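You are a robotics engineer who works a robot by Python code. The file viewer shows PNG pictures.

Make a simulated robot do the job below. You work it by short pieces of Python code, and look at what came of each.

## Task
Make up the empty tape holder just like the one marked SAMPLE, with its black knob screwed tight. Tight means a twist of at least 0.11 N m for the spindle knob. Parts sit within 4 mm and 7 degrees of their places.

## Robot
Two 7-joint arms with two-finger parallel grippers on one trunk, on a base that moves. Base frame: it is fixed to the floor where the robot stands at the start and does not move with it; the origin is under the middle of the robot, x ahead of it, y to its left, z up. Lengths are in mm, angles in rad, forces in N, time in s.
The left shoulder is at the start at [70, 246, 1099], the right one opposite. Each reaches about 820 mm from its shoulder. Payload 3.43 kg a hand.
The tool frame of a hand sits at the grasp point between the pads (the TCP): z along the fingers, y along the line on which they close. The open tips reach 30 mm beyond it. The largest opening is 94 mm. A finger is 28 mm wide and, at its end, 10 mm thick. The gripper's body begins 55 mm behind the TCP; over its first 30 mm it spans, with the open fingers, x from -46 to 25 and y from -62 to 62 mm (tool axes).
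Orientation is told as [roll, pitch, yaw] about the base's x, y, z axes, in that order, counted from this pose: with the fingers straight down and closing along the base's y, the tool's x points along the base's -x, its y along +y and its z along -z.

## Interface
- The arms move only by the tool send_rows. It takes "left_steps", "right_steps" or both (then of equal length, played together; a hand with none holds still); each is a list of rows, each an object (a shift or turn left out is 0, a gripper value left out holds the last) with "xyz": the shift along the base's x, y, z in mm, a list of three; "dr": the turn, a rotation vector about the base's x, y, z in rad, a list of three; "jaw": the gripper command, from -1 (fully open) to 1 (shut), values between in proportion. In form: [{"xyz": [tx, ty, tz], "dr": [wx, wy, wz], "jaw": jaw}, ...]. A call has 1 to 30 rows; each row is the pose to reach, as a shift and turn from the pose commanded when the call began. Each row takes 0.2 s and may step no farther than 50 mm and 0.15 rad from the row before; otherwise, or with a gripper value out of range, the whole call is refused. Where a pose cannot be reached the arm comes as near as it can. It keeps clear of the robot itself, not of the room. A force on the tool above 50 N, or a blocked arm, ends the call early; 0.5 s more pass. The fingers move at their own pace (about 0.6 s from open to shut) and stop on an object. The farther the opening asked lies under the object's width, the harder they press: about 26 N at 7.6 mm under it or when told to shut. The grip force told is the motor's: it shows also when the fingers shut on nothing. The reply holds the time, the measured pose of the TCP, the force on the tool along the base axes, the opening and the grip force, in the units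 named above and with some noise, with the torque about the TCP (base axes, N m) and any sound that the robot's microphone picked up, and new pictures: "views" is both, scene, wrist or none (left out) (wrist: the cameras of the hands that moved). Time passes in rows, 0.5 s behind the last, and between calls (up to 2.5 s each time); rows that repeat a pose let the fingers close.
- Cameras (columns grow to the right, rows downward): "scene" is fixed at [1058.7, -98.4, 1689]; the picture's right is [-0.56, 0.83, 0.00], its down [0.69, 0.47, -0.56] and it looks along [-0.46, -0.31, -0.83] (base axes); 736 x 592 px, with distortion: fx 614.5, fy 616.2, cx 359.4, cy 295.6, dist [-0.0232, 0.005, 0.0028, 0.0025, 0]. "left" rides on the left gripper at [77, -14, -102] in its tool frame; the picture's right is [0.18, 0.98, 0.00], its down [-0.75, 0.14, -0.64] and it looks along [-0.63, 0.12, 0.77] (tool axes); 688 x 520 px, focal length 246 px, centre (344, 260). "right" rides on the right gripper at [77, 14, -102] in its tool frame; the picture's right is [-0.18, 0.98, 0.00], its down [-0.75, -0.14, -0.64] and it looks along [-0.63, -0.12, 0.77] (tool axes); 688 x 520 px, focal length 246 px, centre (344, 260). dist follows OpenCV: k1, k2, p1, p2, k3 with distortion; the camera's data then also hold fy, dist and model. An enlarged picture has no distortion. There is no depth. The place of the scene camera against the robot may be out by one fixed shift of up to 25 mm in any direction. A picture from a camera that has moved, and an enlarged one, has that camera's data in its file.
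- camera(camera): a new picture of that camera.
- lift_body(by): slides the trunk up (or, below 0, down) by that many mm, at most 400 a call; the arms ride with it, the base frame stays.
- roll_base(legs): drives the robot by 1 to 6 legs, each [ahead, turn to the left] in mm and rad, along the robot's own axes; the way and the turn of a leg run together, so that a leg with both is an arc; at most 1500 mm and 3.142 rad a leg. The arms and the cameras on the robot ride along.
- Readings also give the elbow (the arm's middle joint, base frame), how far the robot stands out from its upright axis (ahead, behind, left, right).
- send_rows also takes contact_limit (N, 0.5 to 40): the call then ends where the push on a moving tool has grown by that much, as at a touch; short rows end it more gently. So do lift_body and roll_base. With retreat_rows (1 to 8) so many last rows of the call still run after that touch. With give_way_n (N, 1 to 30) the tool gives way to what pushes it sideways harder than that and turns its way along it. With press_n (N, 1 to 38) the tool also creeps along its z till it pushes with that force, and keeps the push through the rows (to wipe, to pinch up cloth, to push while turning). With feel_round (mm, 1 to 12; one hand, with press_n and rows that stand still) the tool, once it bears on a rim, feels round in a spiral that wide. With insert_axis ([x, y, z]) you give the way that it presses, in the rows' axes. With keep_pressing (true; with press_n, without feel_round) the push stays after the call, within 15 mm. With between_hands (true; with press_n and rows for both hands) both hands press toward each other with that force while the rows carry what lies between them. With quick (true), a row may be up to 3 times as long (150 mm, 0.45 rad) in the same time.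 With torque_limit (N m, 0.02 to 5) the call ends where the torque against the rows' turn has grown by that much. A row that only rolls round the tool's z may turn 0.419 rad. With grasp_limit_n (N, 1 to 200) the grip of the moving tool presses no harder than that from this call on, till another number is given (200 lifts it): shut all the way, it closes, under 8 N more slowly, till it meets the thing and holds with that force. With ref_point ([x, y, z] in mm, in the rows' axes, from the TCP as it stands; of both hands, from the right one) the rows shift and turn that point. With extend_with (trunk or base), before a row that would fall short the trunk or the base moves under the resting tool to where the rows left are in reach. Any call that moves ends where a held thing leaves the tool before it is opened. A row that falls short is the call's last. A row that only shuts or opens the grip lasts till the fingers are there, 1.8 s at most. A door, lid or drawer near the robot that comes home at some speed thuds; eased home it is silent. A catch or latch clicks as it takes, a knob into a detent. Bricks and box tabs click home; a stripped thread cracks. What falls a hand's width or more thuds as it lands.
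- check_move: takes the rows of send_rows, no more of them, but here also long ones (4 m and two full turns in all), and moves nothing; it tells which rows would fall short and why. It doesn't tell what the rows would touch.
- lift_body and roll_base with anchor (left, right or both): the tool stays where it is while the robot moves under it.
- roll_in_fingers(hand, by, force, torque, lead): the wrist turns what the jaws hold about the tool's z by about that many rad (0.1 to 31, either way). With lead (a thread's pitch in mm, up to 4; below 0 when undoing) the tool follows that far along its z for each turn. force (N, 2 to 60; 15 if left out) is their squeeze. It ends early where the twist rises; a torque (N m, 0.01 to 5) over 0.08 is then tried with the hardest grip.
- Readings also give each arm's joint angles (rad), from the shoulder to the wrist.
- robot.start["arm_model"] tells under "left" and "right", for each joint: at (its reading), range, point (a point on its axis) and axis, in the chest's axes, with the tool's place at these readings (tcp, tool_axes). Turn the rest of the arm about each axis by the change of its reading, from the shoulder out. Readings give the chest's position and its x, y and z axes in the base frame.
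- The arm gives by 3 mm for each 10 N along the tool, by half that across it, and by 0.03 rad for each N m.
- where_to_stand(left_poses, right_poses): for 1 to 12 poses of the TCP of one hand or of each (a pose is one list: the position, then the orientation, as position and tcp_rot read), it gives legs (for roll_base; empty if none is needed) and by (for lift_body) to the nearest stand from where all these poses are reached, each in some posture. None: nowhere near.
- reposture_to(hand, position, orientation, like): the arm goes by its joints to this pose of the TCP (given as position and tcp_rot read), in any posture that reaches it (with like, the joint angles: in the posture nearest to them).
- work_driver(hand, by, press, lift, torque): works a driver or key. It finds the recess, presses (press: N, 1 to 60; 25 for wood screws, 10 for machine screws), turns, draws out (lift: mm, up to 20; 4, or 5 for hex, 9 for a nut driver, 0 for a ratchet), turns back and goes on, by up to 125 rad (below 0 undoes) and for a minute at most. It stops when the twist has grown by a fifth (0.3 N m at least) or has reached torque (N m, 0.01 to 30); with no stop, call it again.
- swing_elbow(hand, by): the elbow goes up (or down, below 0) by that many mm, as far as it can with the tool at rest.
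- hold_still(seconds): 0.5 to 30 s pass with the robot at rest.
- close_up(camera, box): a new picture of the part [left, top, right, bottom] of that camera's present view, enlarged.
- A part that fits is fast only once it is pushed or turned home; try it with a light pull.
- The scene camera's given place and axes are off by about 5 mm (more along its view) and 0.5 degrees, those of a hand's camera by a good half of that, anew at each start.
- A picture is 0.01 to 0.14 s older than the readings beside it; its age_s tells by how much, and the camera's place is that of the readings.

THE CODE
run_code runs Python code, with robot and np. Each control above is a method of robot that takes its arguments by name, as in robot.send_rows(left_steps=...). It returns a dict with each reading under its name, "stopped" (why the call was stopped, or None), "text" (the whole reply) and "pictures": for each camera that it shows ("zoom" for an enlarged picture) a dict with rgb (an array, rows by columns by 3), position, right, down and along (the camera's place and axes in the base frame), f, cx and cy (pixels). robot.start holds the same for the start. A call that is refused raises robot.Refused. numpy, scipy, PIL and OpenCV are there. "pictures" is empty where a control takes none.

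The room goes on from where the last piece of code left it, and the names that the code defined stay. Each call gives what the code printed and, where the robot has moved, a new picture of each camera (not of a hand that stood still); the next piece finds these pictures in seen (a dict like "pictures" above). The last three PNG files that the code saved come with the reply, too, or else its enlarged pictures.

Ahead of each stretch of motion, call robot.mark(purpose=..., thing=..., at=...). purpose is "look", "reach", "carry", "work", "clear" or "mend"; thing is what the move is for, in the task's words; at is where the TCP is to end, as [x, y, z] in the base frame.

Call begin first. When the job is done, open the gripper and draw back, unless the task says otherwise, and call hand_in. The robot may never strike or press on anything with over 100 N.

Request:
begin()

```text
The code runs in /workdir/runs/start0.
clock: 0.0
left_position: [586.3, -15.0, 1081.0]
left_tcp_rot: [0.0, 0.002, 0.002]
left_wrist_force: [-0.3, 0.6, -1.0]
left_ft_torque: [0.03, 0.01, 0.0]
left_finger_gap: 94.1
left_grasp_force: 0.1
left_joint angles: [2.248, -0.234, 0.621, 0.737, 0.25, -1.866, 1.18]
left_elbow: [300.4, 160.9, 1256.5]
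right_position: [354.7, -420.2, 1123.3]
right_tcp_rot: [-0.002, -0.001, 0.0]
right_wrist_force: [0.1, 0.3, -0.2]
right_ft_torque: [0.0, -0.01, -0.01]
right_finger_gap: 93.9
right_grasp_force: 0.0
right_joint angles: [2.96, -0.347, -0.808, 1.969, 0.846, -1.571, -0.436]
right_elbow: [141.4, -167.8, 1371.6]
trunk travel left (down, up): [-679.0, 161.0]
robot x, y, heading: [-1.6, 2.5, 0.003]
stands out: [644.0, 272.0, 312.0, 482.0]
chest position: [0.7, 0.1, 1098.8]
chest axes: [[1.0, 0.0, -0.0001], [0.0, 1.0, 0.0001], [0.0001, -0.0001, 1.0]]
at 0 s; pictures: scene, right, left
```

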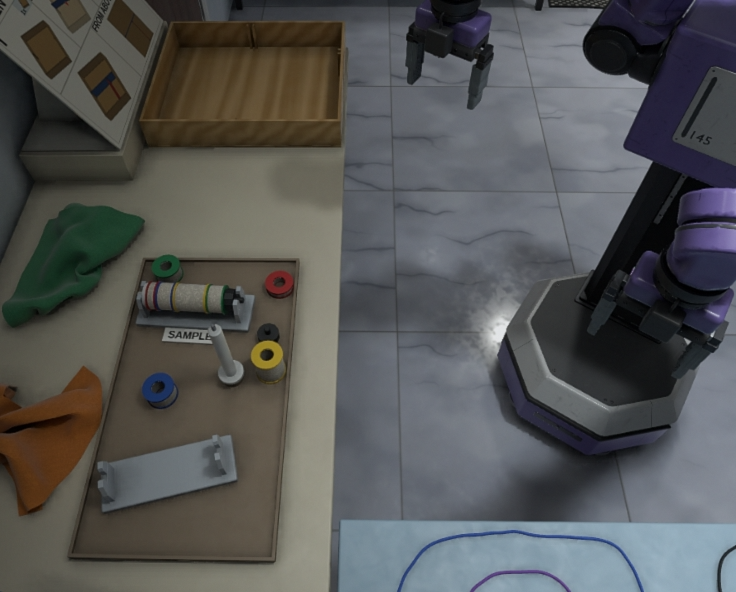

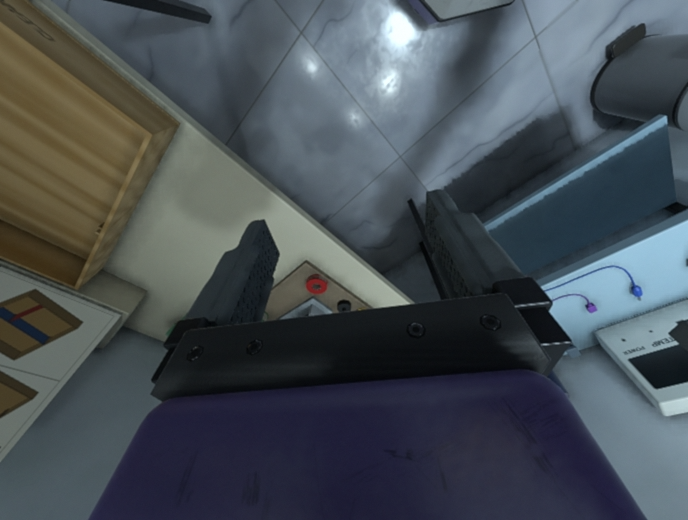

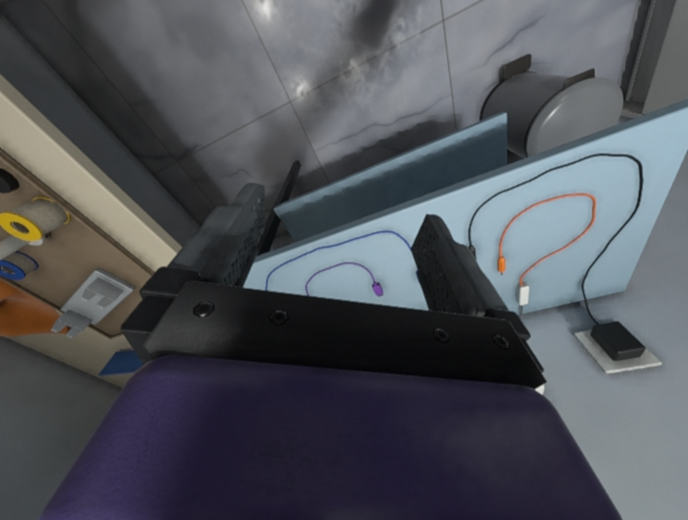

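```python
from PIL import Image
import json
print(robot.start.keys())
print(robot.start['arm_model'])
p=robot.start['pictures']['scene']
print({k:v for k,v in p.items() if k!='rgb'})
def zoom(cam,box,name):
    r=robot.close_up(camera=cam,box=box)
    z=r['pictures']['zoom']
    Image.fromarray(z['rgb']).save(name)
    print(name,z['rgb'].shape,{k:v for k,v in z.items() if k!='rgb'})
    return z
z1=zoom('scene',[125,240,305,385],'z1.png')
z2=zoom('scene',[125,260,255,360],'z2.png')
z3=zoom('scene',[85,410,250,530],'z3.png')
```

```text
dict_keys(['stopped', 'text', 'clock', 'left_position', 'left_tcp_rot', 'left_wrist_force', 'left_ft_torque', 'left_finger_gap', 'left_grasp_force', 'left_joint angles', 'left_elbow', 'right_position', 'right_tcp_rot', 'right_wrist_force', 'right_ft_torque', 'right_finger_gap', 'right_grasp_force', 'right_joint angles', 'right_elbow', 'trunk travel left (down, up)', 'robot x, y, heading', 'stands out', 'chest position', 'chest axes', 'pictures', 'arm_model'])
{'left': {'at': [2.24746, -0.23318, 0.62204, 0.73705, 0.25028, -1.86663, 1.17897], 'range': [[-1.15192, 2.96706], [-0.40143, 2.56563], [-2.56563, 2.56563], [0.03491, 2.51327], [-2.86234, 2.86234], [-2.86234, 2.86234], [-3.00197, 3.00197]], 'point': [[69.9, 177.2, 0.1], [69.9, 246.4, 0.0], [135.7, 226.3, 53.0], [301.5, 162.7, 155.2], [396.9, 111.5, 179.7], [586.4, -14.1, 172.6], [586.4, -14.1, 117.6]], 'axis': [[0.0, -1.0, 0.0001], [-0.6262, 0.0001, 0.7796], [-0.7585, 0.231, -0.6093], [0.5113, 0.7907, -0.3367], [-0.8332, 0.5521, 0.0313], [-0.8005, -0.3305, 0.5], [-0.0003, 0.0001, 1.0]], 'slides': [False, False, False, False, False, False, False], 'tcp': [586.4, -14.1, -17.4], 'tool_axes': [[-1.0, 0.0001, -0.0003], [0.0001, 1.0, -0.0001], [0.0003, -0.0001, -1.0]]}, 'right': {'at': [2.96008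, -0.34767, -0.80879, 1.96908, 0.84701, -1.57115, -0.43703], 'range': [[-1.15192, 2.96706], [-0.40143, 2.56563], [-2.56563, 2.56563], [0.03491, 2.51327], [-2.86234, 2.86234], [-2.86234, 2.86234], [-3.00197, 3.00197]], 'point': [[69.9, -176.9, 0.1], [69.9, -246.1, 0.1], [84.6, -216.5, 80.4], [140.4, -167.7, 271.4], [217.7, -247.4, 271.2], [354.4, -420.1, 214.4], [354.4, -420.1, 159.4]], 'axis': [[0.0, -1.0, 0.0001], [0.9836, 0.0, -0.1804], [0.1696, 0.3408, 0.9247], [0.6692, 0.649, -0.3619], [0.6011, -0.7591, -0.2499], [-0.3665, -0.7845, -0.5002], [0.0001, 0.0, -1.0]], 'slides': [False, False, False, False, False, False, False], 'tcp': [354.5, -420.1, 24.4], 'tool_axes': [[-1.0, 0.0002, -0.0002], [0.0002, 1.0, 0.0], [0.0001, 0.0, -1.0]]}}
{'position': array([1058.7,  -98.4, 1689. ]), 'right': array([-0.5621,  0.8271,  0.    ]), 'down': array([ 0.6876,  0.4674, -0.5556]), 'along': array([-0.4595, -0.3123, -0.8314]), 'f': 614.5, 'cx': 359.4, 'cy': 295.6, 'fy': 616.2, 'dist': array([-0.0232,  0.005 ,  0.0028,  0.0025,  0.    ]), 'model': 'radial', 'age_s': 0.069}
z1.png (589, 736, 3) {'position': array([1058.7,  -98.4, 1689. ]), 'right': array([-0.5621,  0.8271,  0.    ]), 'down': array([ 0.6876,  0.4674, -0.5556]), 'along': array([-0.4595, -0.3123, -0.8314]), 'f': 2489.8, 'cx': 956.4, 'cy': 226.9, 'age_s': 0.069}
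z2.png (589, 736, 3) {'position': array([1058.7,  -98.4, 1689. ]), 'right': array([-0.5621,  0.8271,  0.    ]), 'down': array([ 0.6876,  0.4674, -0.5556]), 'along': array([-0.4595, -0.3123, -0.8314]), 'f': 3442.0, 'cx': 1321.5, 'cy': 214.9, 'age_s': 0.069}
z3.png (589, 736, 3) {'position': array([1058.7,  -98.4, 1689. ]), 'right': array([-0.5621,  0.8271,  0.    ]), 'down': array([ 0.6876,  0.4674, -0.5556]), 'along': array([-0.4595, -0.3123, -0.8314]), 'f': 2701.4, 'cx': 1217.9, 'cy': -473.1, 'age_s': 0.069}
at 0 s; pictures: z1.png, z2.png, z3.png
```

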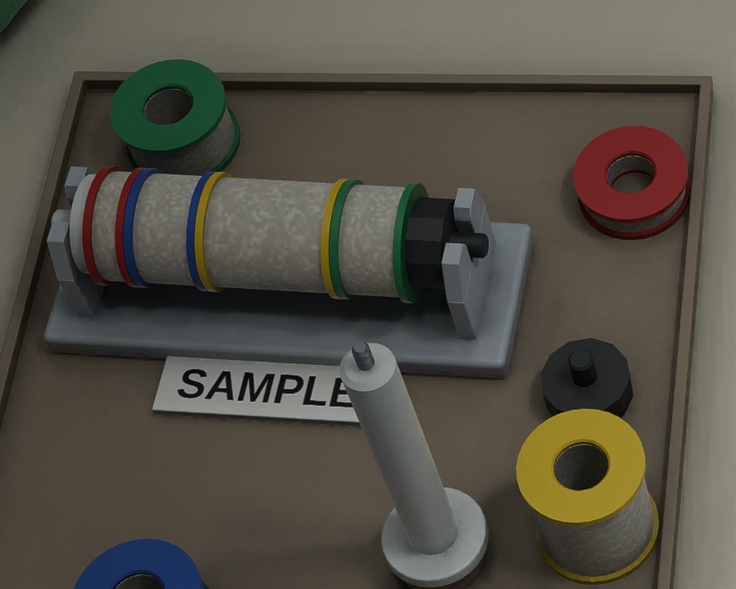

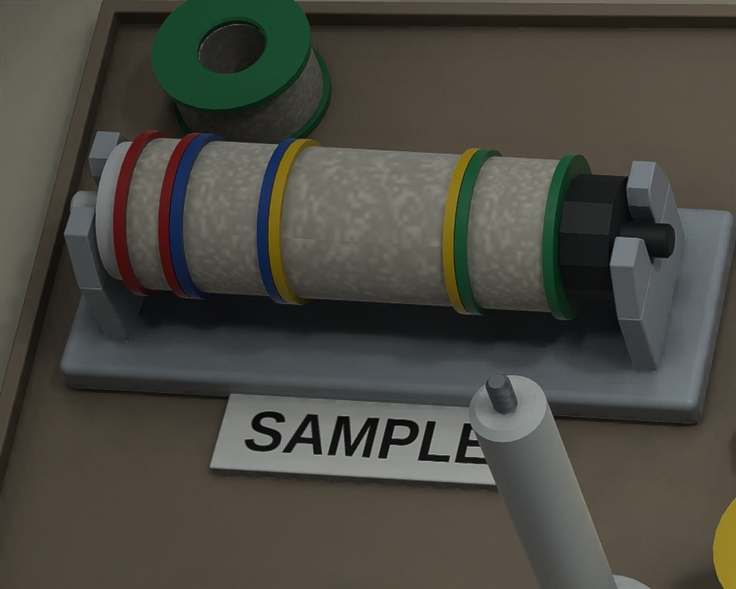

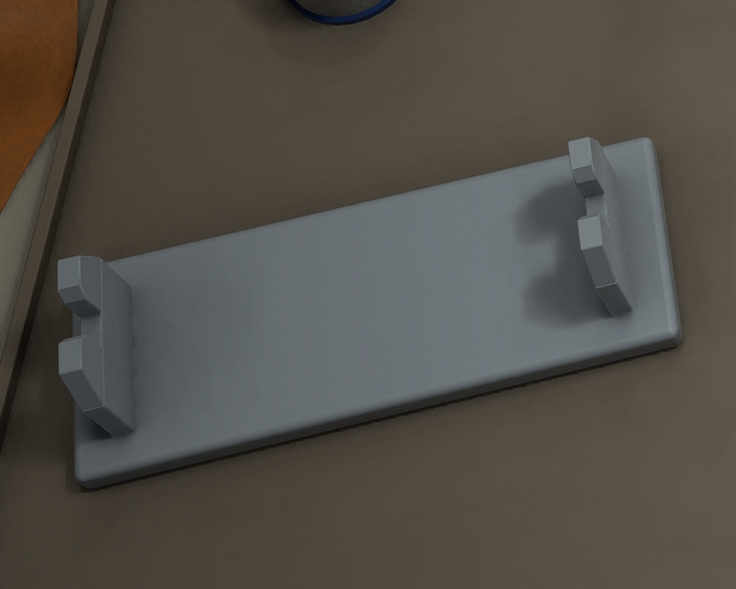

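```python
z4=zoom('scene',[195,312,295,392],'z4.png')
z5=zoom('scene',[130,350,250,420],'z5.png')
z6=zoom('left',[0,140,172,350],'z6.png')
```

```text
z4.png (589, 736, 3) {'position': array([1058.7,  -98.4, 1689. ]), 'right': array([-0.5621,  0.8271,  0.    ]), 'down': array([ 0.6876,  0.4674, -0.5556]), 'along': array([-0.4595, -0.3123, -0.8314]), 'f': 4498.0, 'cx': 1207.7, 'cy': -117.3, 'age_s': 0.069}
z5.png (589, 736, 3) {'position': array([1058.7,  -98.4, 1689. ]), 'right': array([-0.5621,  0.8271,  0.    ]), 'down': array([ 0.6876,  0.4674, -0.5556]), 'along': array([-0.4595, -0.3123, -0.8314]), 'f': 3733.4, 'cx': 1402.0, 'cy': -248.2, 'age_s': 0.069}
z6.png (520, 688, 3) {'position': array([ 509.7,  -28. , 1182.2]), 'right': array([-0.1839,  0.9829,  0.0015]), 'down': array([0.7549, 0.1402, 0.6408]), 'along': array([ 0.6296,  0.119 , -0.7677]), 'f': 610.4, 'cx': 851.8, 'cy': 297.1, 'age_s': 0.031}
at 0 s; pictures: z4.png, z5.png, z6.png
```

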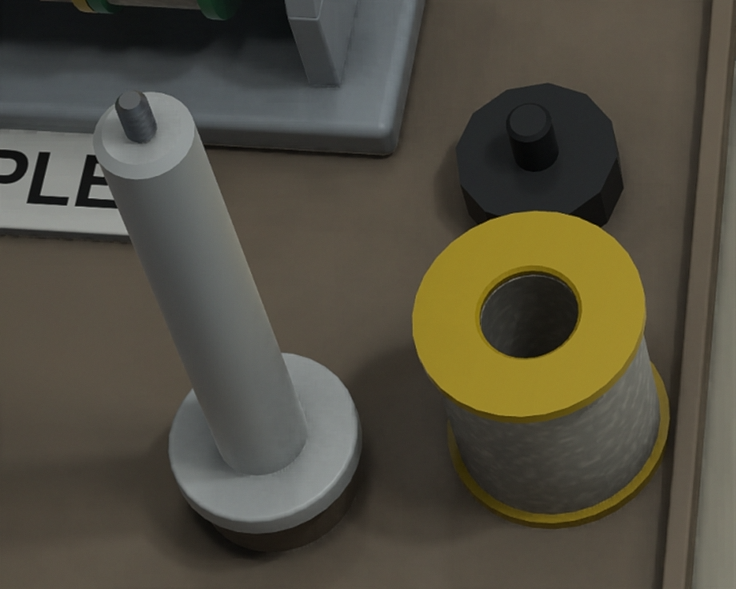

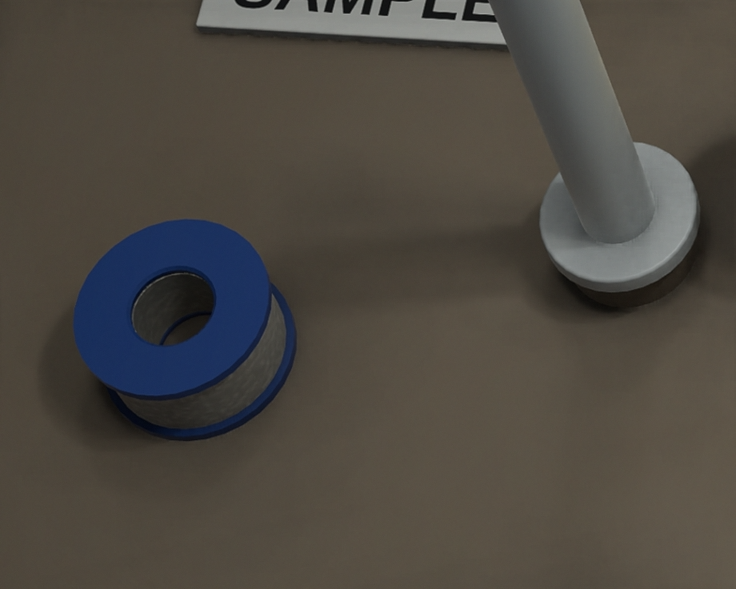

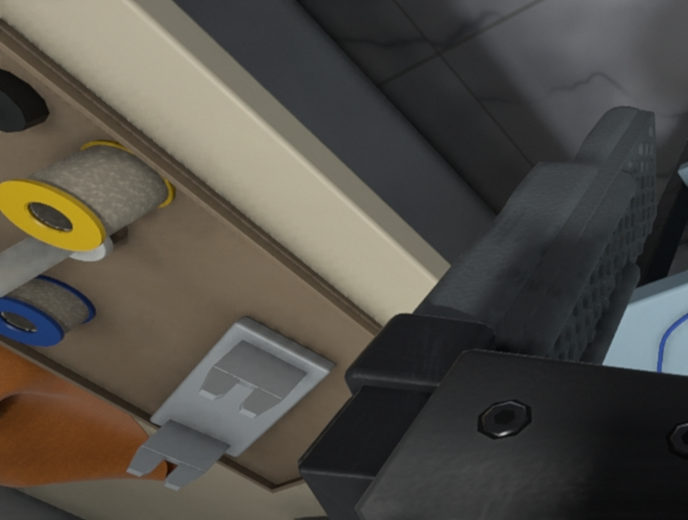

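```python
z7=zoom('right',[262,245,382,335],'z7.png')
z8=zoom('left',[0,160,120,290],'z8.png')
z9=zoom('left',[35,260,150,346],'z9.png')
```

```text
z7.png (520, 688, 3) {'position': array([ 279. , -405.1, 1224.4]), 'right': array([1.834e-01, 9.831e-01, 4.000e-04]), 'down': array([ 0.7546, -0.141 ,  0.6409]), 'along': array([ 0.6301, -0.1172, -0.7676]), 'f': 1413.3, 'cx': 470.1, 'cy': 88.0, 'age_s': 0.043}
z8.png (520, 688, 3) {'position': array([ 509.7,  -28. , 1182.2]), 'right': array([-0.1839,  0.9829,  0.0015]), 'down': array([0.7549, 0.1402, 0.6408]), 'along': array([ 0.6296,  0.119 , -0.7677]), 'f': 986.0, 'cx': 1376.0, 'cy': 400.0, 'age_s': 0.031}
z9.png (520, 688, 3) {'position': array([ 509.7,  -28. , 1182.2]), 'right': array([-0.1839,  0.9829,  0.0015]), 'down': array([0.7549, 0.1402, 0.6408]), 'along': array([ 0.6296,  0.119 , -0.7677]), 'f': 1474.8, 'cx': 1848.6, 'cy': 2.7, 'age_s': 0.031}
at 0 s; pictures: z7.png, z8.png, z9.png
```

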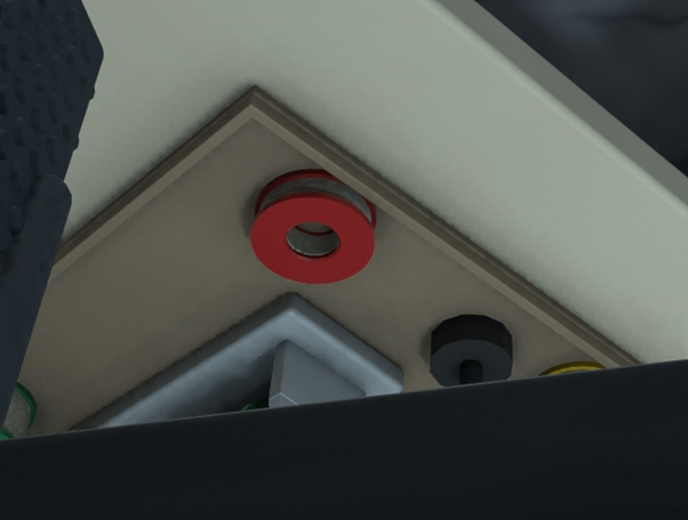

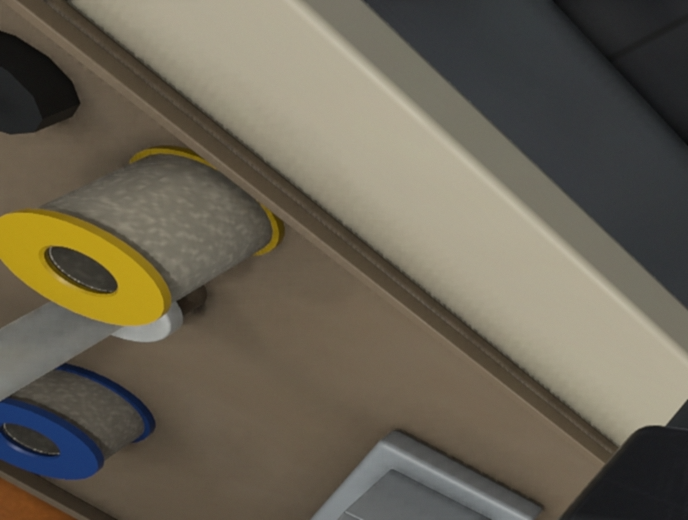

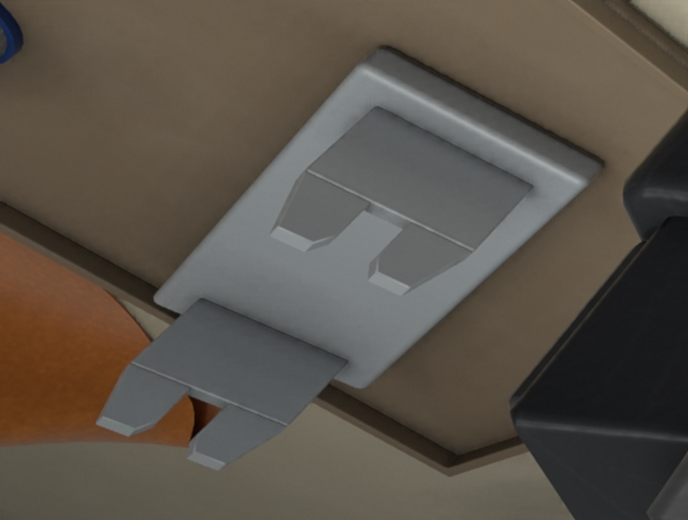

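```python
np.set_printoptions(precision=2,suppress=True)
def ray(c,u,v):
    d=np.array(c['along'])+np.array(c['right'])*(u-c['cx'])/c['f']+np.array(c['down'])*(v-c['cy'])/c.get('fy',c['f'])
    return np.array(c['position'],float),d/np.linalg.norm(d)
def tri(*obs):
    A=np.zeros((3,3));b=np.zeros(3);rs=[]
    for c,u,v in obs:
        o,d=ray(c,u,v);M=np.eye(3)-np.outer(d,d);A+=M;b+=M@o;rs.append((o,d))
    P=np.linalg.solve(A,b)
    return P,[round(float(np.linalg.norm(np.cross(P-o,d))),1) for o,d in rs]
def onz(c,u,v,z):
    o,d=ray(c,u,v);return o+d*(z-o[2])/d[2]
def proj(c,P):
    P=np.asarray(P,float)-c['position']
    z=P@c['along']
    return np.stack([c['cx']+c['f']*(P@c['right'])/z,c['cy']+c.get('fy',c['f'])*(P@c['down'])/z],-1)
print('red top',tri((z1,631,172),(z7,313,239)))
print('yellow top',tri((z4,529,313),(z8,81,267)))
print('blue top',tri((z5,173,306),(z8,32,438)))
print('knob top',tri((z4,538,153),(z7,471,363)))
print('tray corner',tri((z1,712,77),(z7,254,99)))
print('holder near upright A',tri((z3,580,146),(z9,291,238)))
print('holder near upright B',tri((z3,590,233),(z9,388,286)))
print('holder far upright A',tri((z3,70,273),(z9,114,427)))
print('holder far upright B',tri((z3,71,357),(z9,205,462)))
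```

```text
red top (array([ 648.61, -536.36,  851.26]), [2.2, 2.2])
yellow top (array([ 779.72, -452.66,  881.29]), [4.4, 4.4])
blue top (array([ 904.8 , -562.18,  858.76]), [4.4, 4.4])
knob top (array([ 733.88, -491.46,  849.19]), [2.3, 2.3])
tray corner (array([ 585.57, -543.02,  841.41]), [2.9, 2.9])
holder near upright A (array([ 921.13, -425.77,  892.06]), [5.8, 5.8])
holder near upright B (array([ 939.51, -405.59,  892.37]), [4.9, 4.9])
holder far upright A (array([1035.88, -526.31,  893.27]), [4.1, 4.1])
holder far upright B (array([1053.09, -506.86,  893.43]), [4.2, 4.2])
at 0 s; pictures: none, as the robot has not moved
```

```python
za=zoom('scene',[385,0,525,115],'za.png')
zb=zoom('scene',[575,245,736,385],'zb.png')
zc=zoom('scene',[125,270,185,318],'zc.png')
```

```text
za.png (589, 736, 3) {'position': array([1058.7,  -98.4, 1689. ]), 'right': array([-0.56,  0.83,  0.  ]), 'down': array([ 0.69,  0.47, -0.56]), 'along': array([-0.46, -0.31, -0.83]), 'f': 3095.4, 'cx': -115.3, 'cy': 1499.6, 'age_s': 0.069}
zb.png (589, 736, 3) {'position': array([1058.7,  -98.4, 1689. ]), 'right': array([-0.56,  0.83,  0.  ]), 'down': array([ 0.69,  0.47, -0.56]), 'along': array([-0.46, -0.31, -0.83]), 'f': 2577.0, 'cx': -872.5, 'cy': 215.7, 'age_s': 0.069}
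zc.png (589, 736, 3) {'position': array([1058.7,  -98.4, 1689. ]), 'right': array([-0.56,  0.83,  0.  ]), 'down': array([ 0.69,  0.47, -0.56]), 'along': array([-0.46, -0.31, -0.83]), 'f': 7430.9, 'cx': 2853.2, 'cy': 316.5, 'age_s': 0.069}
at 0 s; pictures: za.png, zb.png, zc.png
```

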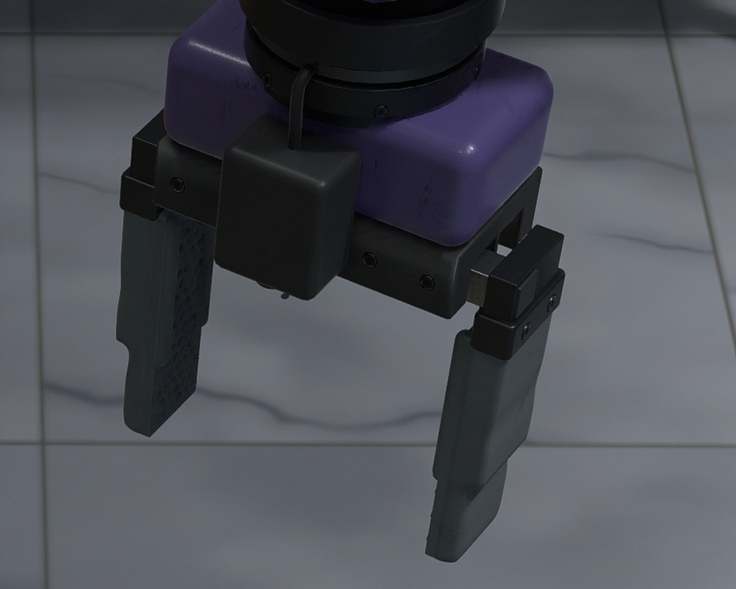

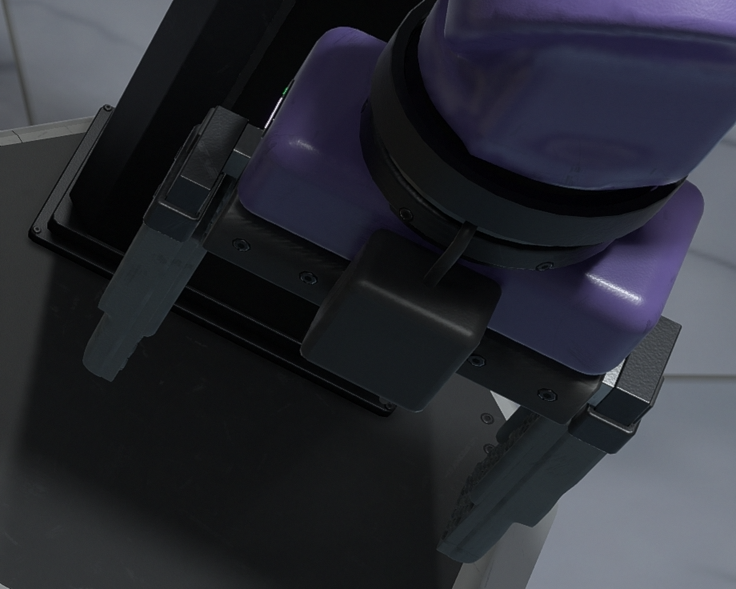

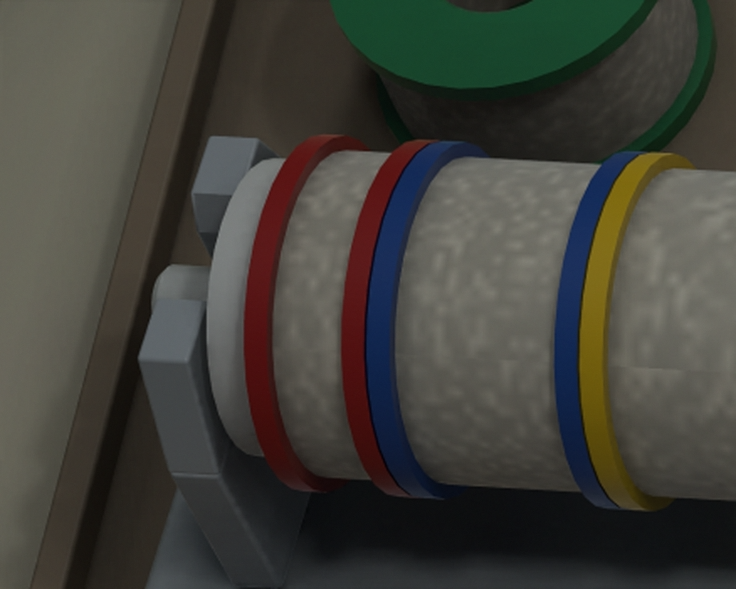

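```python
from scipy.spatial.transform import Rotation as Rot
from scipy.optimize import least_squares
import cv2
R0=np.diag([-1.,1,-1])
def rpy2R(r): return Rot.from_euler('xyz',r).as_matrix()@R0
def R2rpy(R): return Rot.from_matrix(R@R0.T).as_euler('xyz')
S=robot.start
def draw(c,pts_list,name,scale=1,col=(0,255,255)):
    im=cv2.resize(c['rgb'],None,fx=scale,fy=scale,interpolation=cv2.INTER_CUBIC).copy()
    for pts in pts_list:
        uv=(proj(c,np.atleast_2d(pts))+0.5)*scale-0.5
        for q in uv:
            if abs(q).max()<5000: cv2.circle(im,(int(round(q[0]*16)),int(round(q[1]*16))),16,col,-1,cv2.LINE_AA,4)
    if name: Image.fromarray(im).save(name)
    return im
for h,c,n in(('right',za,'a.png'),('left',zb,'b.png')):
    R=rpy2R(S[h+'_tcp_rot']);p=np.array(S[h+'_position'])
    pts=[p+R@np.array([x,y,z]) for x in(-14,14) for y in(-47,47) for z in (30,20,10,0,-10,-20)]
    print(h,[proj(c,p+R@np.array([x,y,30])) for x in(-14,14) for y in(-47,47)])
    c2=dict(c);c2['rgb']=(255*(c['rgb']/255.)**0.6).astype(np.uint8)
    draw(c2,[pts],n)
```

```text
right [array([160.89, 445.17]), array([437.8 , 562.66]), array([208.91, 396.29]), array([483.44, 510.56])]
left [array([143.81, 414.68]), array([472.72, 584.16]), array([180.7 , 344.22]), array([505.2 , 507.77])]
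at 0 s; pictures: a.png, b.png
```

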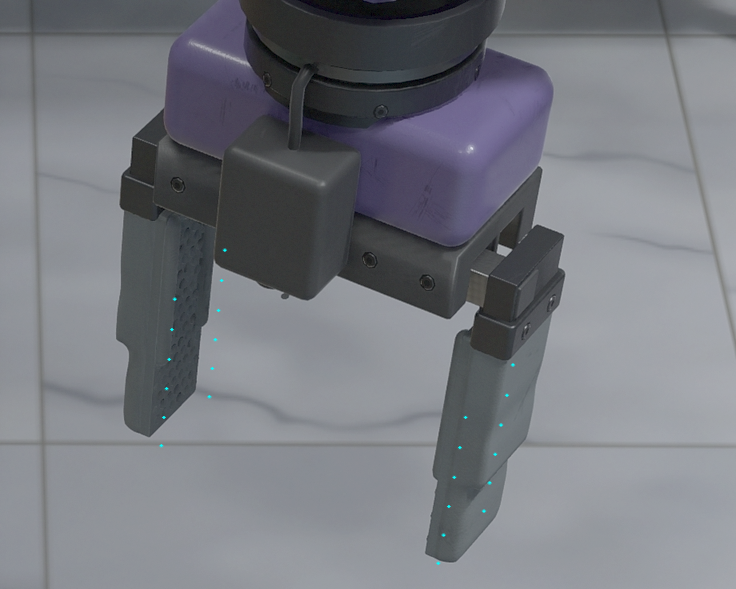

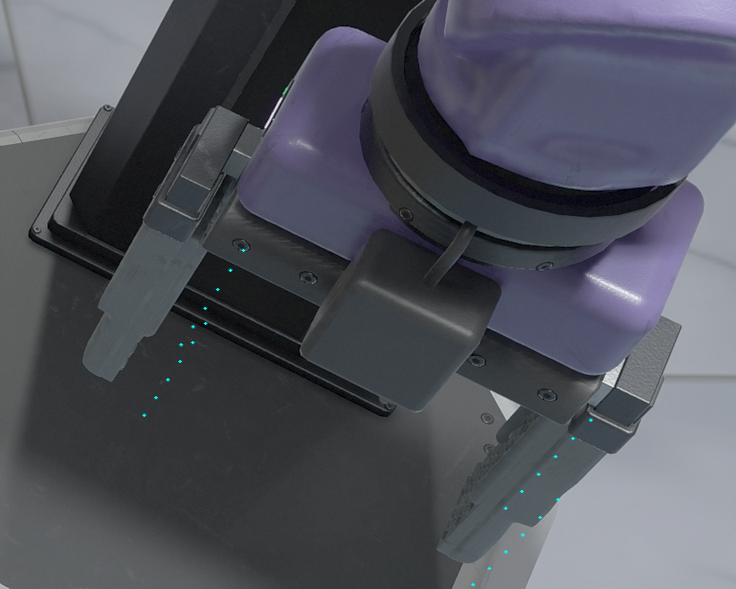

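```python
def zoomq(cam,box,n=1):
    ims=[]
    for i in range(n):
        z=robot.close_up(camera=cam,box=[int(b) for b in box])['pictures']['zoom'];ims.append(z['rgb'].astype(float))
    z=dict(z);z['rgb']=np.round(np.mean(ims,0)).astype(np.uint8);return z
def gam(c,g=0.6):
    c2=dict(c);c2['rgb']=(255*(c['rgb']/255.)**g).astype(np.uint8);return c2
fr1=zoomq('right',[200,205,315,292]);fr2=zoomq('right',[385,175,500,262])
fl1=zoomq('left',[190,170,305,257]);fl2=zoomq('left',[380,200,495,287])
ims=[]
for h,c in(('right',fr1),('right',fr2),('left',fl1),('left',fl2)):
    R=rpy2R(S[h+'_tcp_rot']);p=np.array(S[h+'_position'])
    pts=[p+R@np.array([x,y,z]) for x in(-14,14) for y in(-47,47) for z in (30,20,10,0,-10,-20)]
    print(h,[proj(c,p+R@np.array([x,y,30])) for x in(-14,14) for y in(-47,47)],c['position'])
    ims.append(draw(gam(c),[pts],None))
Image.fromarray(np.vstack([np.hstack(ims[:2]),np.hstack(ims[2:])])).save('a.png')
r=robot.camera(camera='right');print(r.keys());print(r['text'])
```

```text
right [array([460.27, 261.67]), array([1318.91,  128.55]), array([360.6 ,  41.31]), array([1322.61, -126.71])] [ 279.  -405.1 1224.4]
right [array([-645.43,  440.97]), array([213.21, 307.85]), array([-745.1 ,  220.61]), array([216.91,  52.59])] [ 279.  -405.1 1224.4]
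left [array([439.24, 342.1 ]), array([1297.76,  471.78]), array([431.84,  88.11]), array([1394.06,  252.47])] [ 509.7  -28.  1182.2]
left [array([-696.46,  162.8 ]), array([162.06, 292.48]), array([-703.86,  -91.19]), array([258.36,  73.17])] [ 509.7  -28.  1182.2]
dict_keys(['stopped', 'text', 'taken', 'pictures'])
taken
at 0 s; pictures: a.png
```

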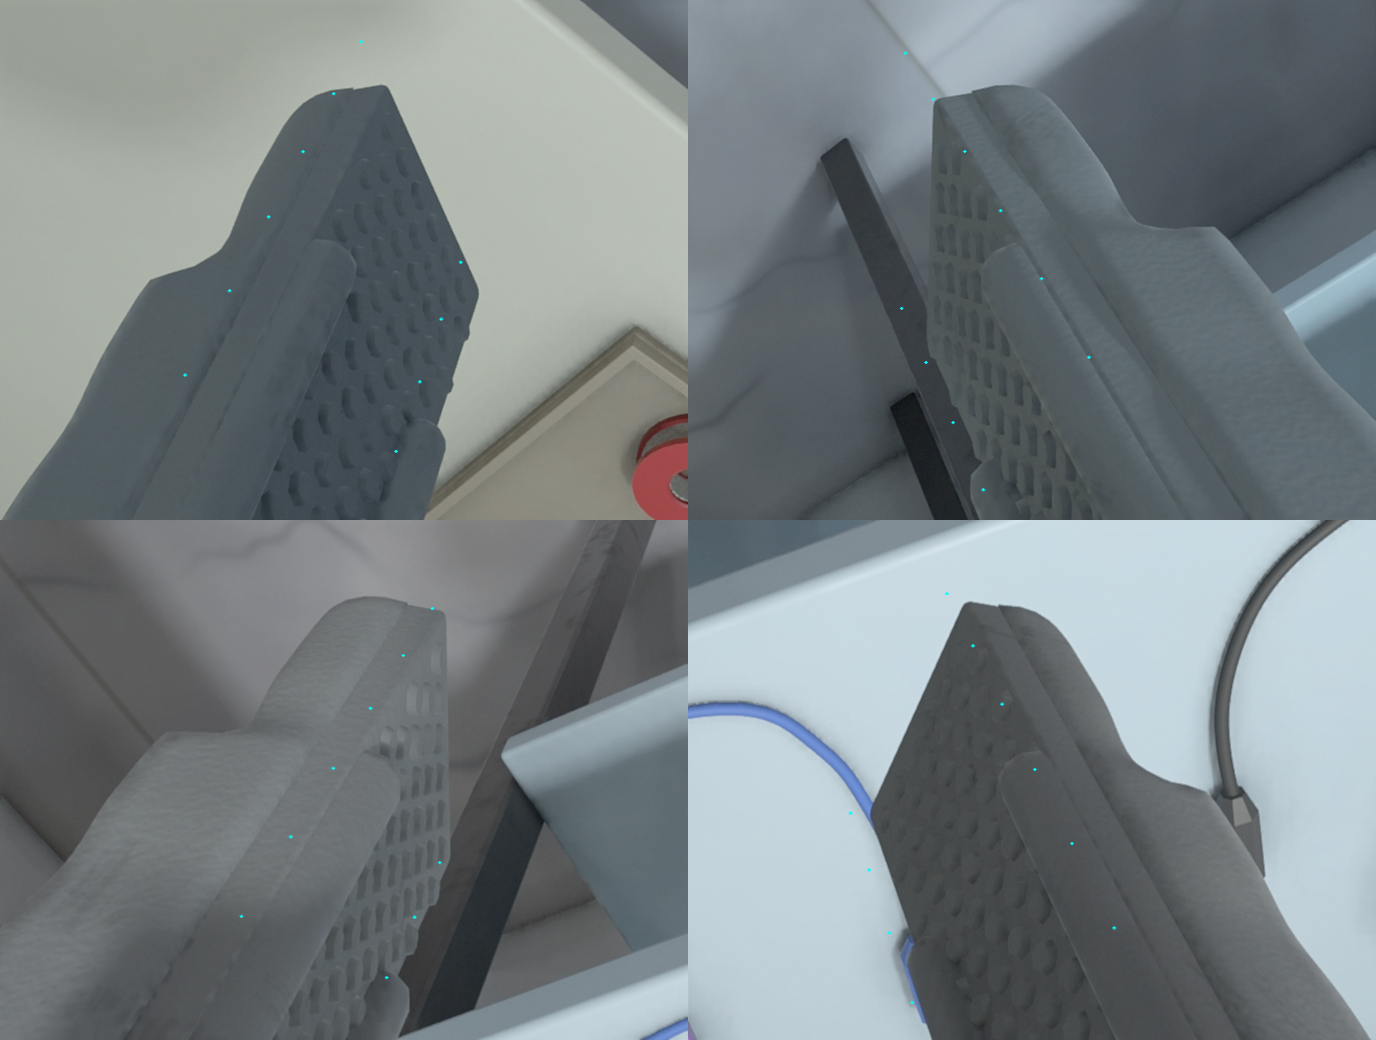

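```python
def camR(c): 
    M=np.stack([c['right'],c['down'],c['along']],1);U,_,Vt=np.linalg.svd(M);return U@Vt
def fixcam(c,e):
    # e: shift(3) and rotvec(3) in the camera's own axes
    M=camR(c);c2=dict(c);c2['position']=np.array(c['position'],float)+M@e[:3]
    M2=M@Rot.from_rotvec(e[3:6]).as_matrix();c2['right'],c2['down'],c2['along']=M2.T;return c2
camname={id(z):'scene' for z in(z1,z2,z3,z4,z5,za,zb,zc)}
camname.update({id(z):'right' for z in(z7,fr1,fr2)});camname.update({id(z):'left' for z in(z6,z8,z9,fl1,fl2)})
tips=[('right',fr1,1,-1,386,85),('right',fr1,-1,-1,479,293),('right',fr2,1,1,246,99),('right',fr2,-1,1,239,345),
('left',fl1,1,-1,446,91),('left',fl1,-1,-1,451,338),('left',fl2,1,1,279,81),('left',fl2,-1,1,183,293),
('right',za,-1,-1,149,437),('right',za,1,-1,196,390),('right',za,-1,1,426,554),('left',zb,-1,-1,111,381),('left',zb,-1,1,438,549)]
shared={'red':[(z1,631,172),(z7,313,239)],'yellow':[(z4,529,313),(z8,81,267)],'blue':[(z5,173,306),(z8,32,438)],'knob':[(z4,538,153),(z7,471,363)],
'A':[(z3,580,146),(z9,291,238)],'B':[(z3,590,233),(z9,388,286)],'C':[(z3,70,273),(z9,114,427)],'D':[(z3,71,357),(z9,205,462)]}
P0=np.array([tri(*o)[0] for o in shared.values()])
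def res(x):
    E={'scene':x[:6],'left':x[6:12],'right':x[12:18]};abc=x[18:21];P=x[21:].reshape(-1,3)
    r=[x[:3]/15,x[3:6]/0.007,x[6:9]/3,x[9:12]/0.004,x[12:15]/3,x[15:18]/0.004,(abc-[14,47,30])/[0.5,0.3,0.3]]
    for h,c,sx,sy,u,v in tips:
        X=np.array(S[h+'_position'])+rpy2R(S[h+'_tcp_rot'])@(abc*[sx,sy,1])
        r.append((proj(fixcam(c,E[camname[id(c)]]),X)-[u,v])/3)
    for X,o in zip(P,shared.values()):
        for c,u,v in o: r.append((proj(fixcam(c,E[camname[id(c)]]),X)-[u,v])/2)
    return np.concatenate(r)
sol=least_squares(res,np.r_[np.zeros(18),14,47,30,P0.ravel()],x_scale='jac')
x=sol.x;E={'scene':x[:6],'left':x[6:12],'right':x[12:18]}
np.set_printoptions(precision=4,suppress=True)
print(E,x[18:21]);np.set_printoptions(precision=2,suppress=True)
print(dict(zip(shared,x[21:].reshape(-1,3))));print(sol.fun)
print(np.sqrt(np.diag(np.linalg.inv(sol.jac.T@sol.jac))))
for h,c in (('right',fr1),('left',fl1)):
    R=rpy2R(S[h+'_tcp_rot']);print(h,R.T@(c['position']-S[h+'_position']),(R.T@camR(c)).round(4).tolist())
```

```text
{'scene': array([  1.8506,   5.9278, -17.2468,  -0.002 ,  -0.0003,   0.0004]), 'left': array([-1.8456,  0.0192,  0.2496,  0.0014,  0.001 , -0.0028]), 'right': array([-2.2576, -3.7693, -0.6564,  0.0007, -0.0013, -0.0014])} [13.6407 47.4008 29.9834]
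{'red': array([ 651.16, -538.89,  841.32]), 'yellow': array([ 784.33, -452.35,  878.1 ]), 'blue': array([ 911.74, -564.49,  854.06]), 'knob': array([ 738.43, -493.23,  838.75]), 'A': array([ 928.37, -426.27,  886.96]), 'B': array([ 947.07, -406.15,  887.41]), 'C': array([1045.55, -529.23,  887.99]), 'D': array([1063.18, -509.59,  887.96])}
[ 0.12  0.4  -1.15 -0.28 -0.04  0.06 -0.62  0.01  0.08  0.34  0.24 -0.69
 -0.75 -1.26 -0.22  0.17 -0.32 -0.35 -0.72  1.34 -0.06 -0.19 -0.16  0.17
  0.39 -0.03  0.31  0.02 -0.69  0.12 -0.04  0.06  0.3   0.03 -0.35 -0.22
  0.15  0.28 -0.06 -0.01 -0.   -0.78 -0.32  0.93  0.47 -0.62 -0.36 -0.01
 -0.01  0.01 -0.01 -0.05 -0.18  0.19  0.06  0.05  0.16 -0.17 -0.05  0.05
  0.03 -0.09  0.05  0.8   1.85 -1.34 -0.39 -0.07 -0.15  0.12  0.03 -0.3
 -0.75  0.6   0.18 -0.28 -0.65  0.57  0.17]
[4.46 3.45 2.04 0.   0.   0.   0.4  0.6  0.82 0.   0.   0.   0.55 0.6
 0.85 0.   0.   0.   0.13 0.22 0.3  1.23 1.41 1.79 0.95 1.6  1.97 1.2
 2.42 2.64 1.17 1.39 1.92 1.2  1.79 2.18 1.25 1.75 2.2  1.51 2.51 2.75
 1.57 2.47 2.78]
right [  75.6    14.9  -101.21] [[-0.1834, -0.7552, -0.6293], [0.983, -0.1423, -0.1157], [-0.0022, -0.6399, 0.7685]]
left [  76.83  -12.85 -101.05] [[0.1819, -0.7538, -0.6314], [0.9833, 0.1387, 0.1177], [-0.0012, -0.6423, 0.7665]]
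at 0 s; pictures: none, as the robot has not moved
```

```python
from scipy.ndimage import map_coordinates, gaussian_filter
Z={k:fixcam(v,E['scene']) for k,v in dict(z1=z1,z2=z2,z3=z3,z4=z4,z5=z5,zc=zc).items()}
def circ(C,r,n=(0,0,1),a=None):
    n=np.asarray(n,float);n=n/np.linalg.norm(n)
    e1=np.array([1.,0,0]) if abs(n[0])<0.95 else np.array([0,1.,0])
    e1=e1-n*(e1@n);e1/=np.linalg.norm(e1);e2=np.cross(n,e1)
    if a is None: a=np.linspace(0,2*np.pi,48,endpoint=False)
    return np.asarray(C,float)+r*(np.cos(a)[:,None]*e1+np.sin(a)[:,None]*e2)
def zof(c,u,v,xy):
    o,d=ray(c,u,v);t=(np.asarray(xy)-o[:2])@d[:2]/(d[:2]@d[:2]);P=o+t*d;return P[2],np.linalg.norm(P[:2]-xy)
def sc(c,P): return ((np.asarray(P)-c['position'])@c['along'])/c['f']
c=Z['z4'];Y=onz(c,529,313,878.1);print('yellow',Y,'dia',(645-413)*sc(c,Y),'bore',(581-477)*sc(c,Y),'bottom',zof(c,559,427,Y[:2]))
c=Z['z5'];B=onz(c,173,306,854);print('blue',B,'dia',(271-75)*sc(c,B),'bore',(216-131)*sc(c,B),'bottom',zof(c,202,356,B[:2]))
c=Z['z4'];K=onz(c,538,153,838.75);print('knob',K,'dia',(621-456)*sc(c,K),'pin top',zof(c,528,121,K[:2]),'pin dia',46*sc(c,K))
for zf in (838,841,844):
    F=onz(c,265,437,zf);print('flange',F,'dia',192*sc(c,F),'shaft top',zof(c,145,135,F[:2]),'stud top',zof(c,130,102,F[:2]),'socket bottom',zof(c,274,477,F[:2]))
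c=Z['z2']
for nm,u,v in (('far A',105,139),('far B',80,221),('near A',642,175),('near B',627,252)): print(nm,onz(c,u,v,887.5))
c=Z['z3']
for nm,u,v in (('far A',70,273),('far B',71,357),('near A',580,146),('near B',590,233)): print(nm,onz(c,u,v,887.5))
c9=fixcam(z9,E['left'])
print('slot floor near',tri((Z['z3'],596,205),(c9,387,216)))
print('slot floor far',tri((Z['z3'],91,326),(c9,206,398)))
print('upright foot near B outer',tri((Z['z3'],633,310),(c9,533,186)))
print('upright foot far B inner',tri((Z['z3'],134,431),(c9,349,362)))
print('upright foot far A inner',tri((Z['z3'],132,287),(c9,202,298)))
print('base corner bottom',tri((Z['z3'],683,347),(c9,605,163)))
```

```text
yellow [ 784.38 -452.28  878.1 ] dia 47.87794171470358 bore 21.462525596246433 bottom (np.float64(826.2265905161904), np.float64(0.06146321452284723))
blue [ 911.69 -564.6   854.  ] dia 48.56217658094598 bore 21.060127598879635 bottom (np.float64(825.2307325624746), np.float64(0.5834829938828685))
knob [ 738.43 -493.25  838.75] dia 36.493358917258135 pin top (np.float64(852.8437852152794), np.float64(0.440198169643669)) pin dia 10.173906122387116
flange [ 825.27 -497.69  838.  ] dia 40.85282523457278 shaft top (np.float64(965.0437869490656), np.float64(0.5076134298519739)) stud top (np.float64(977.4701049792525), np.float64(0.8760476760044733)) socket bottom (np.float64(819.9319378153516), np.float64(1.2737332317249535))
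flange [ 826.12 -496.26  841.  ] dia 40.71065364089319 shaft top (np.float64(967.6016628718708), np.float64(0.5058468883734237)) stud top (np.float64(979.984736171056), np.float64(0.8729989494226481)) socket bottom (np.float64(822.9948163355213), np.float64(1.2693005227890441))
flange [ 826.97 -494.84  844.  ] dia 40.56848204721361 shaft top (np.float64(970.1595387946758), np.float64(0.5040803468947759)) stud top (np.float64(982.4993673628596), np.float64(0.8699502228407939)) socket bottom (np.float64(826.0576948556907), np.float64(1.2648678138530371))
far A [ 797.62 -697.25  887.5 ]
far B [ 821.9  -682.61  887.5 ]
near A [ 720.4  -561.17  887.5 ]
near B [ 742.86 -547.55  887.5 ]
far A [1045.75 -529.    887.5 ]
far B [1063.35 -509.4   887.5 ]
near A [ 927.83 -427.27  887.5 ]
near B [ 947.14 -406.02  887.5 ]
slot floor near (array([ 937.01, -416.62,  869.07]), [1.1, 1.1])
slot floor far (array([1053.43, -520.17,  869.5 ]), [0.7, 0.7])
upright foot near B outer (array([ 951.24, -396.39,  839.81]), [0.0, 0.0])
upright foot far B inner (array([1067.99, -499.83,  840.66]), [0.1, 0.1])
upright foot far A inner (array([1036.25, -534.6 ,  840.63]), [0.2, 0.2])
base corner bottom (array([ 949.43, -379.87,  827.97]), [0.6, 0.6])
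at 0 s; pictures: none, as the robot has not moved
```

```python
PSI=np.arctan2(-0.8271,0.5621)
W=np.array([np.cos(PSI),np.sin(PSI),0]);U=np.array([-np.sin(PSI),np.cos(PSI),0]);UP=np.array([0,0,1.])
def wu(P): P=np.asarray(P);return np.array([P@W,P@U,P[2]])
def fromwu(w,u,z): return W*w+U*u+UP*z
def look(cam,P,halfmm=None,wpx=None,n=2,base=None):
    c=base or robot.camera(camera=cam)['pictures'][cam]
    cf=fixcam(c,E[cam]);uv=proj(cf,P)
    H,Wd=c['rgb'].shape[:2]
    if wpx is None: wpx=max(Wd/6,2*halfmm/sc(cf,P))
    wpx=min(wpx,Wd);hpx=wpx*H/Wd
    l=np.clip(uv[0]-wpx/2,0,Wd-wpx);t=np.clip(uv[1]-hpx/2,0,H-hpx)
    z=zoomq(cam,[l,t,l+wpx,t+hpx],n);z2=fixcam(z,E[cam]);z2['raw']={k:v for k,v in z.items() if k!='rgb'};z2['cam']=cam
    return z2
def edges(c,pts,pts2,rng,sig=1.2):
    if '_sm' not in c: c['_sm']=[gaussian_filter(c['rgb'][...,k].astype(float),sig) for k in range(3)]
    uv=proj(c,pts);t=proj(c,pts2)-uv;t/=np.linalg.norm(t,axis=1)[:,None];n=np.stack([t[:,1],-t[:,0]],1)
    s=np.arange(-rng,rng+.01,0.25)
    Q=uv[:,None,:]+s[None,:,None]*n[:,None,:]
    g=0
    for k in range(3):
        v=np.mean([map_coordinates(c['_sm'][k],[Q[...,1]+o*t[:,None,1],Q[...,0]+o*t[:,None,0]],order=1,mode='nearest') for o in(-1.5,0,1.5)],0)
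        g=g+gaussian_filter(np.gradient(v,axis=1),(0,2))**2
    g=np.sqrt(g)*4;i=(g*np.exp(-0.5*(s/(rng*1.2))**2)).argmax(1)
    H,Wd=c['rgb'].shape[:2];q=Q[np.arange(len(i)),i]
    ok=(i>1)&(i<len(s)-2)&(g[np.arange(len(i)),i]>1.5)&(q[:,0]>3)&(q[:,0]<Wd-3)&(q[:,1]>3)&(q[:,1]<H-3)
    return q,n,ok
def arc(C,r,n=(0,0,1),a0=0,a1=2*np.pi,N=48):
    a=np.linspace(a0,a1,N,endpoint=False);return circ(C,r,n,a),circ(C,r,n,a+1e-3)
def seg(A,B,N=16):
    t=np.linspace(0,1,N)[:,None];A=np.asarray(A,float);B=np.asarray(B,float);return A+t*(B-A),A+(t+1e-3)*(B-A)
def sil(c,A,B,r,side,N=16):
    A=np.asarray(A,float);B=np.asarray(B,float);ax=(B-A)/np.linalg.norm(B-A)
    v=c['position']-A;v=v-ax*(v@ax);d=np.linalg.norm(v);v/=d;s=np.cross(ax,v)
    o=r*(v*r/d+side*s*np.sqrt(1-(r/d)**2));return seg(A+o,B+o,N)
def az(c,P): v=c['position']-np.asarray(P);return np.arctan2(v[1],v[0])
def efit(model,x0,rngs=(10,6,3,3),prior=None):
    x=np.array(x0,float)
    for rng in rngs:
        obs=[edges(c,p,p2,rng) for c,(p,p2) in model(x)]
        def f(x):
            r=[(((proj(c,p)-q)*n).sum(1))[ok] for (c,(p,p2)),(q,n,ok) in zip(model(x),obs)]
            if prior: r.append(np.atleast_1d(prior(x)))
            return np.concatenate(r)
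        s=least_squares(f,x,loss='cauchy',f_scale=max(0.7,rng/4));x=s.x
    return x,float(np.median(abs(s.fun)))
def show(model,x,name,g=0.7,cols=2):
    cs={}
    for c,(p,p2) in model(x): cs.setdefault(id(c),(c,[]))[1].append(p)
    ims=[draw(gam(c,g),ps,None) for c,ps in cs.values()]
    return tile(ims,name,cols) if name else ims
def tile(ims,name,cols=2):
    H=max(i.shape[0] for i in ims);Wd=max(i.shape[1] for i in ims);cols=min(cols,len(ims));rows=-(-len(ims)//cols)
    o=np.zeros((rows*H,cols*Wd,3),np.uint8)
    for k,i in enumerate(ims): o[k//cols*H:k//cols*H+i.shape[0],k%cols*Wd:k%cols*Wd+i.shape[1]]=i
    Image.fromarray(o).save(name)
Z0=823.0
guess={'red':onz(Z['z1'],631,172,840),'blue':B,'yellow':Y,'green':onz(Z['z1'],168,105,853)}
SP={};ims=[];SC={}
for k,P in guess.items():
    c=look('scene',P,40);SC[k]=c
    def m(x,c=c):
        T=[x[0],x[1],Z0+x[2]];a=az(c,T)
        return [(c,arc(T,x[3],a0=a+1.7,a1=a+2*np.pi-1.7)),(c,arc(T,x[4],a0=a-1.3,a1=a+1.3,N=24)),(c,arc([x[0],x[1],Z0],x[3],a0=a-1.4,a1=a+1.4)),(c,arc([x[0],x[1],Z0+x[2]-x[5]],x[3],a0=a-1.4,a1=a+1.4))]
    x,e=efit(m,[P[0],P[1],P[2]-Z0,24,10.6,3],rngs=(5,3,2,2));SP[k]=x;print(k,x,e,wu([x[0],x[1],0]));ims+=show(m,x,None)
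tile(ims,'a.png')
cs=fixcam(S['pictures']['scene'],E['scene']);cl=fixcam(S['pictures']['left'],E['left']);cr=fixcam(S['pictures']['right'],E['right'])
print('table edge',wu(onz(cs,345,150,820)),wu(onz(cs,330,585,820)),'back',wu(onz(cs,30,185,820)))
print('tray',[wu(onz(cs,u,v,833)) for u,v in((144,258),(299,259),(275,562),(70,557))])
print('blue table right corner',tri((cl,507,113),(cr,667,115)))
print('purple plug',tri((cl,378,289),(cr,591,307)))
```

```text
red [ 650.05 -540.44   16.22   23.88   10.88    3.21] 0.014921344606306647 [812.37 233.87   0.  ]
blue [ 911.29 -566.63   28.47   23.8    10.79    3.39] 0.028994412800187462 [980.87 435.22   0.  ]
yellow [ 783.56 -453.42   53.57   23.79   10.8     3.61] 0.025405762217099302 [815.45 393.21   0.  ]
green [ 739.33 -716.84   30.07   23.73   10.88    3.35] 0.2256187728592637 [1008.45  208.56    0.  ]
table edge [ 704.22 -106.72  820.  ] [713.51 703.59 820.  ] back [1318.53   -9.91  820.  ]
tray [array([1055.45,  178.17,  833.  ]), array([781.46, 180.51, 833.  ]), array([786.06, 677.88, 833.  ]), array([1057.54,  671.66,  833.  ])]
blue table right corner (array([541.13, 372.15, 508.1 ]), [1.4, 1.4])
purple plug (array([866.15, 110.96, 823.82]), [1.0, 1.0])
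at 0 s; pictures: a.png
```

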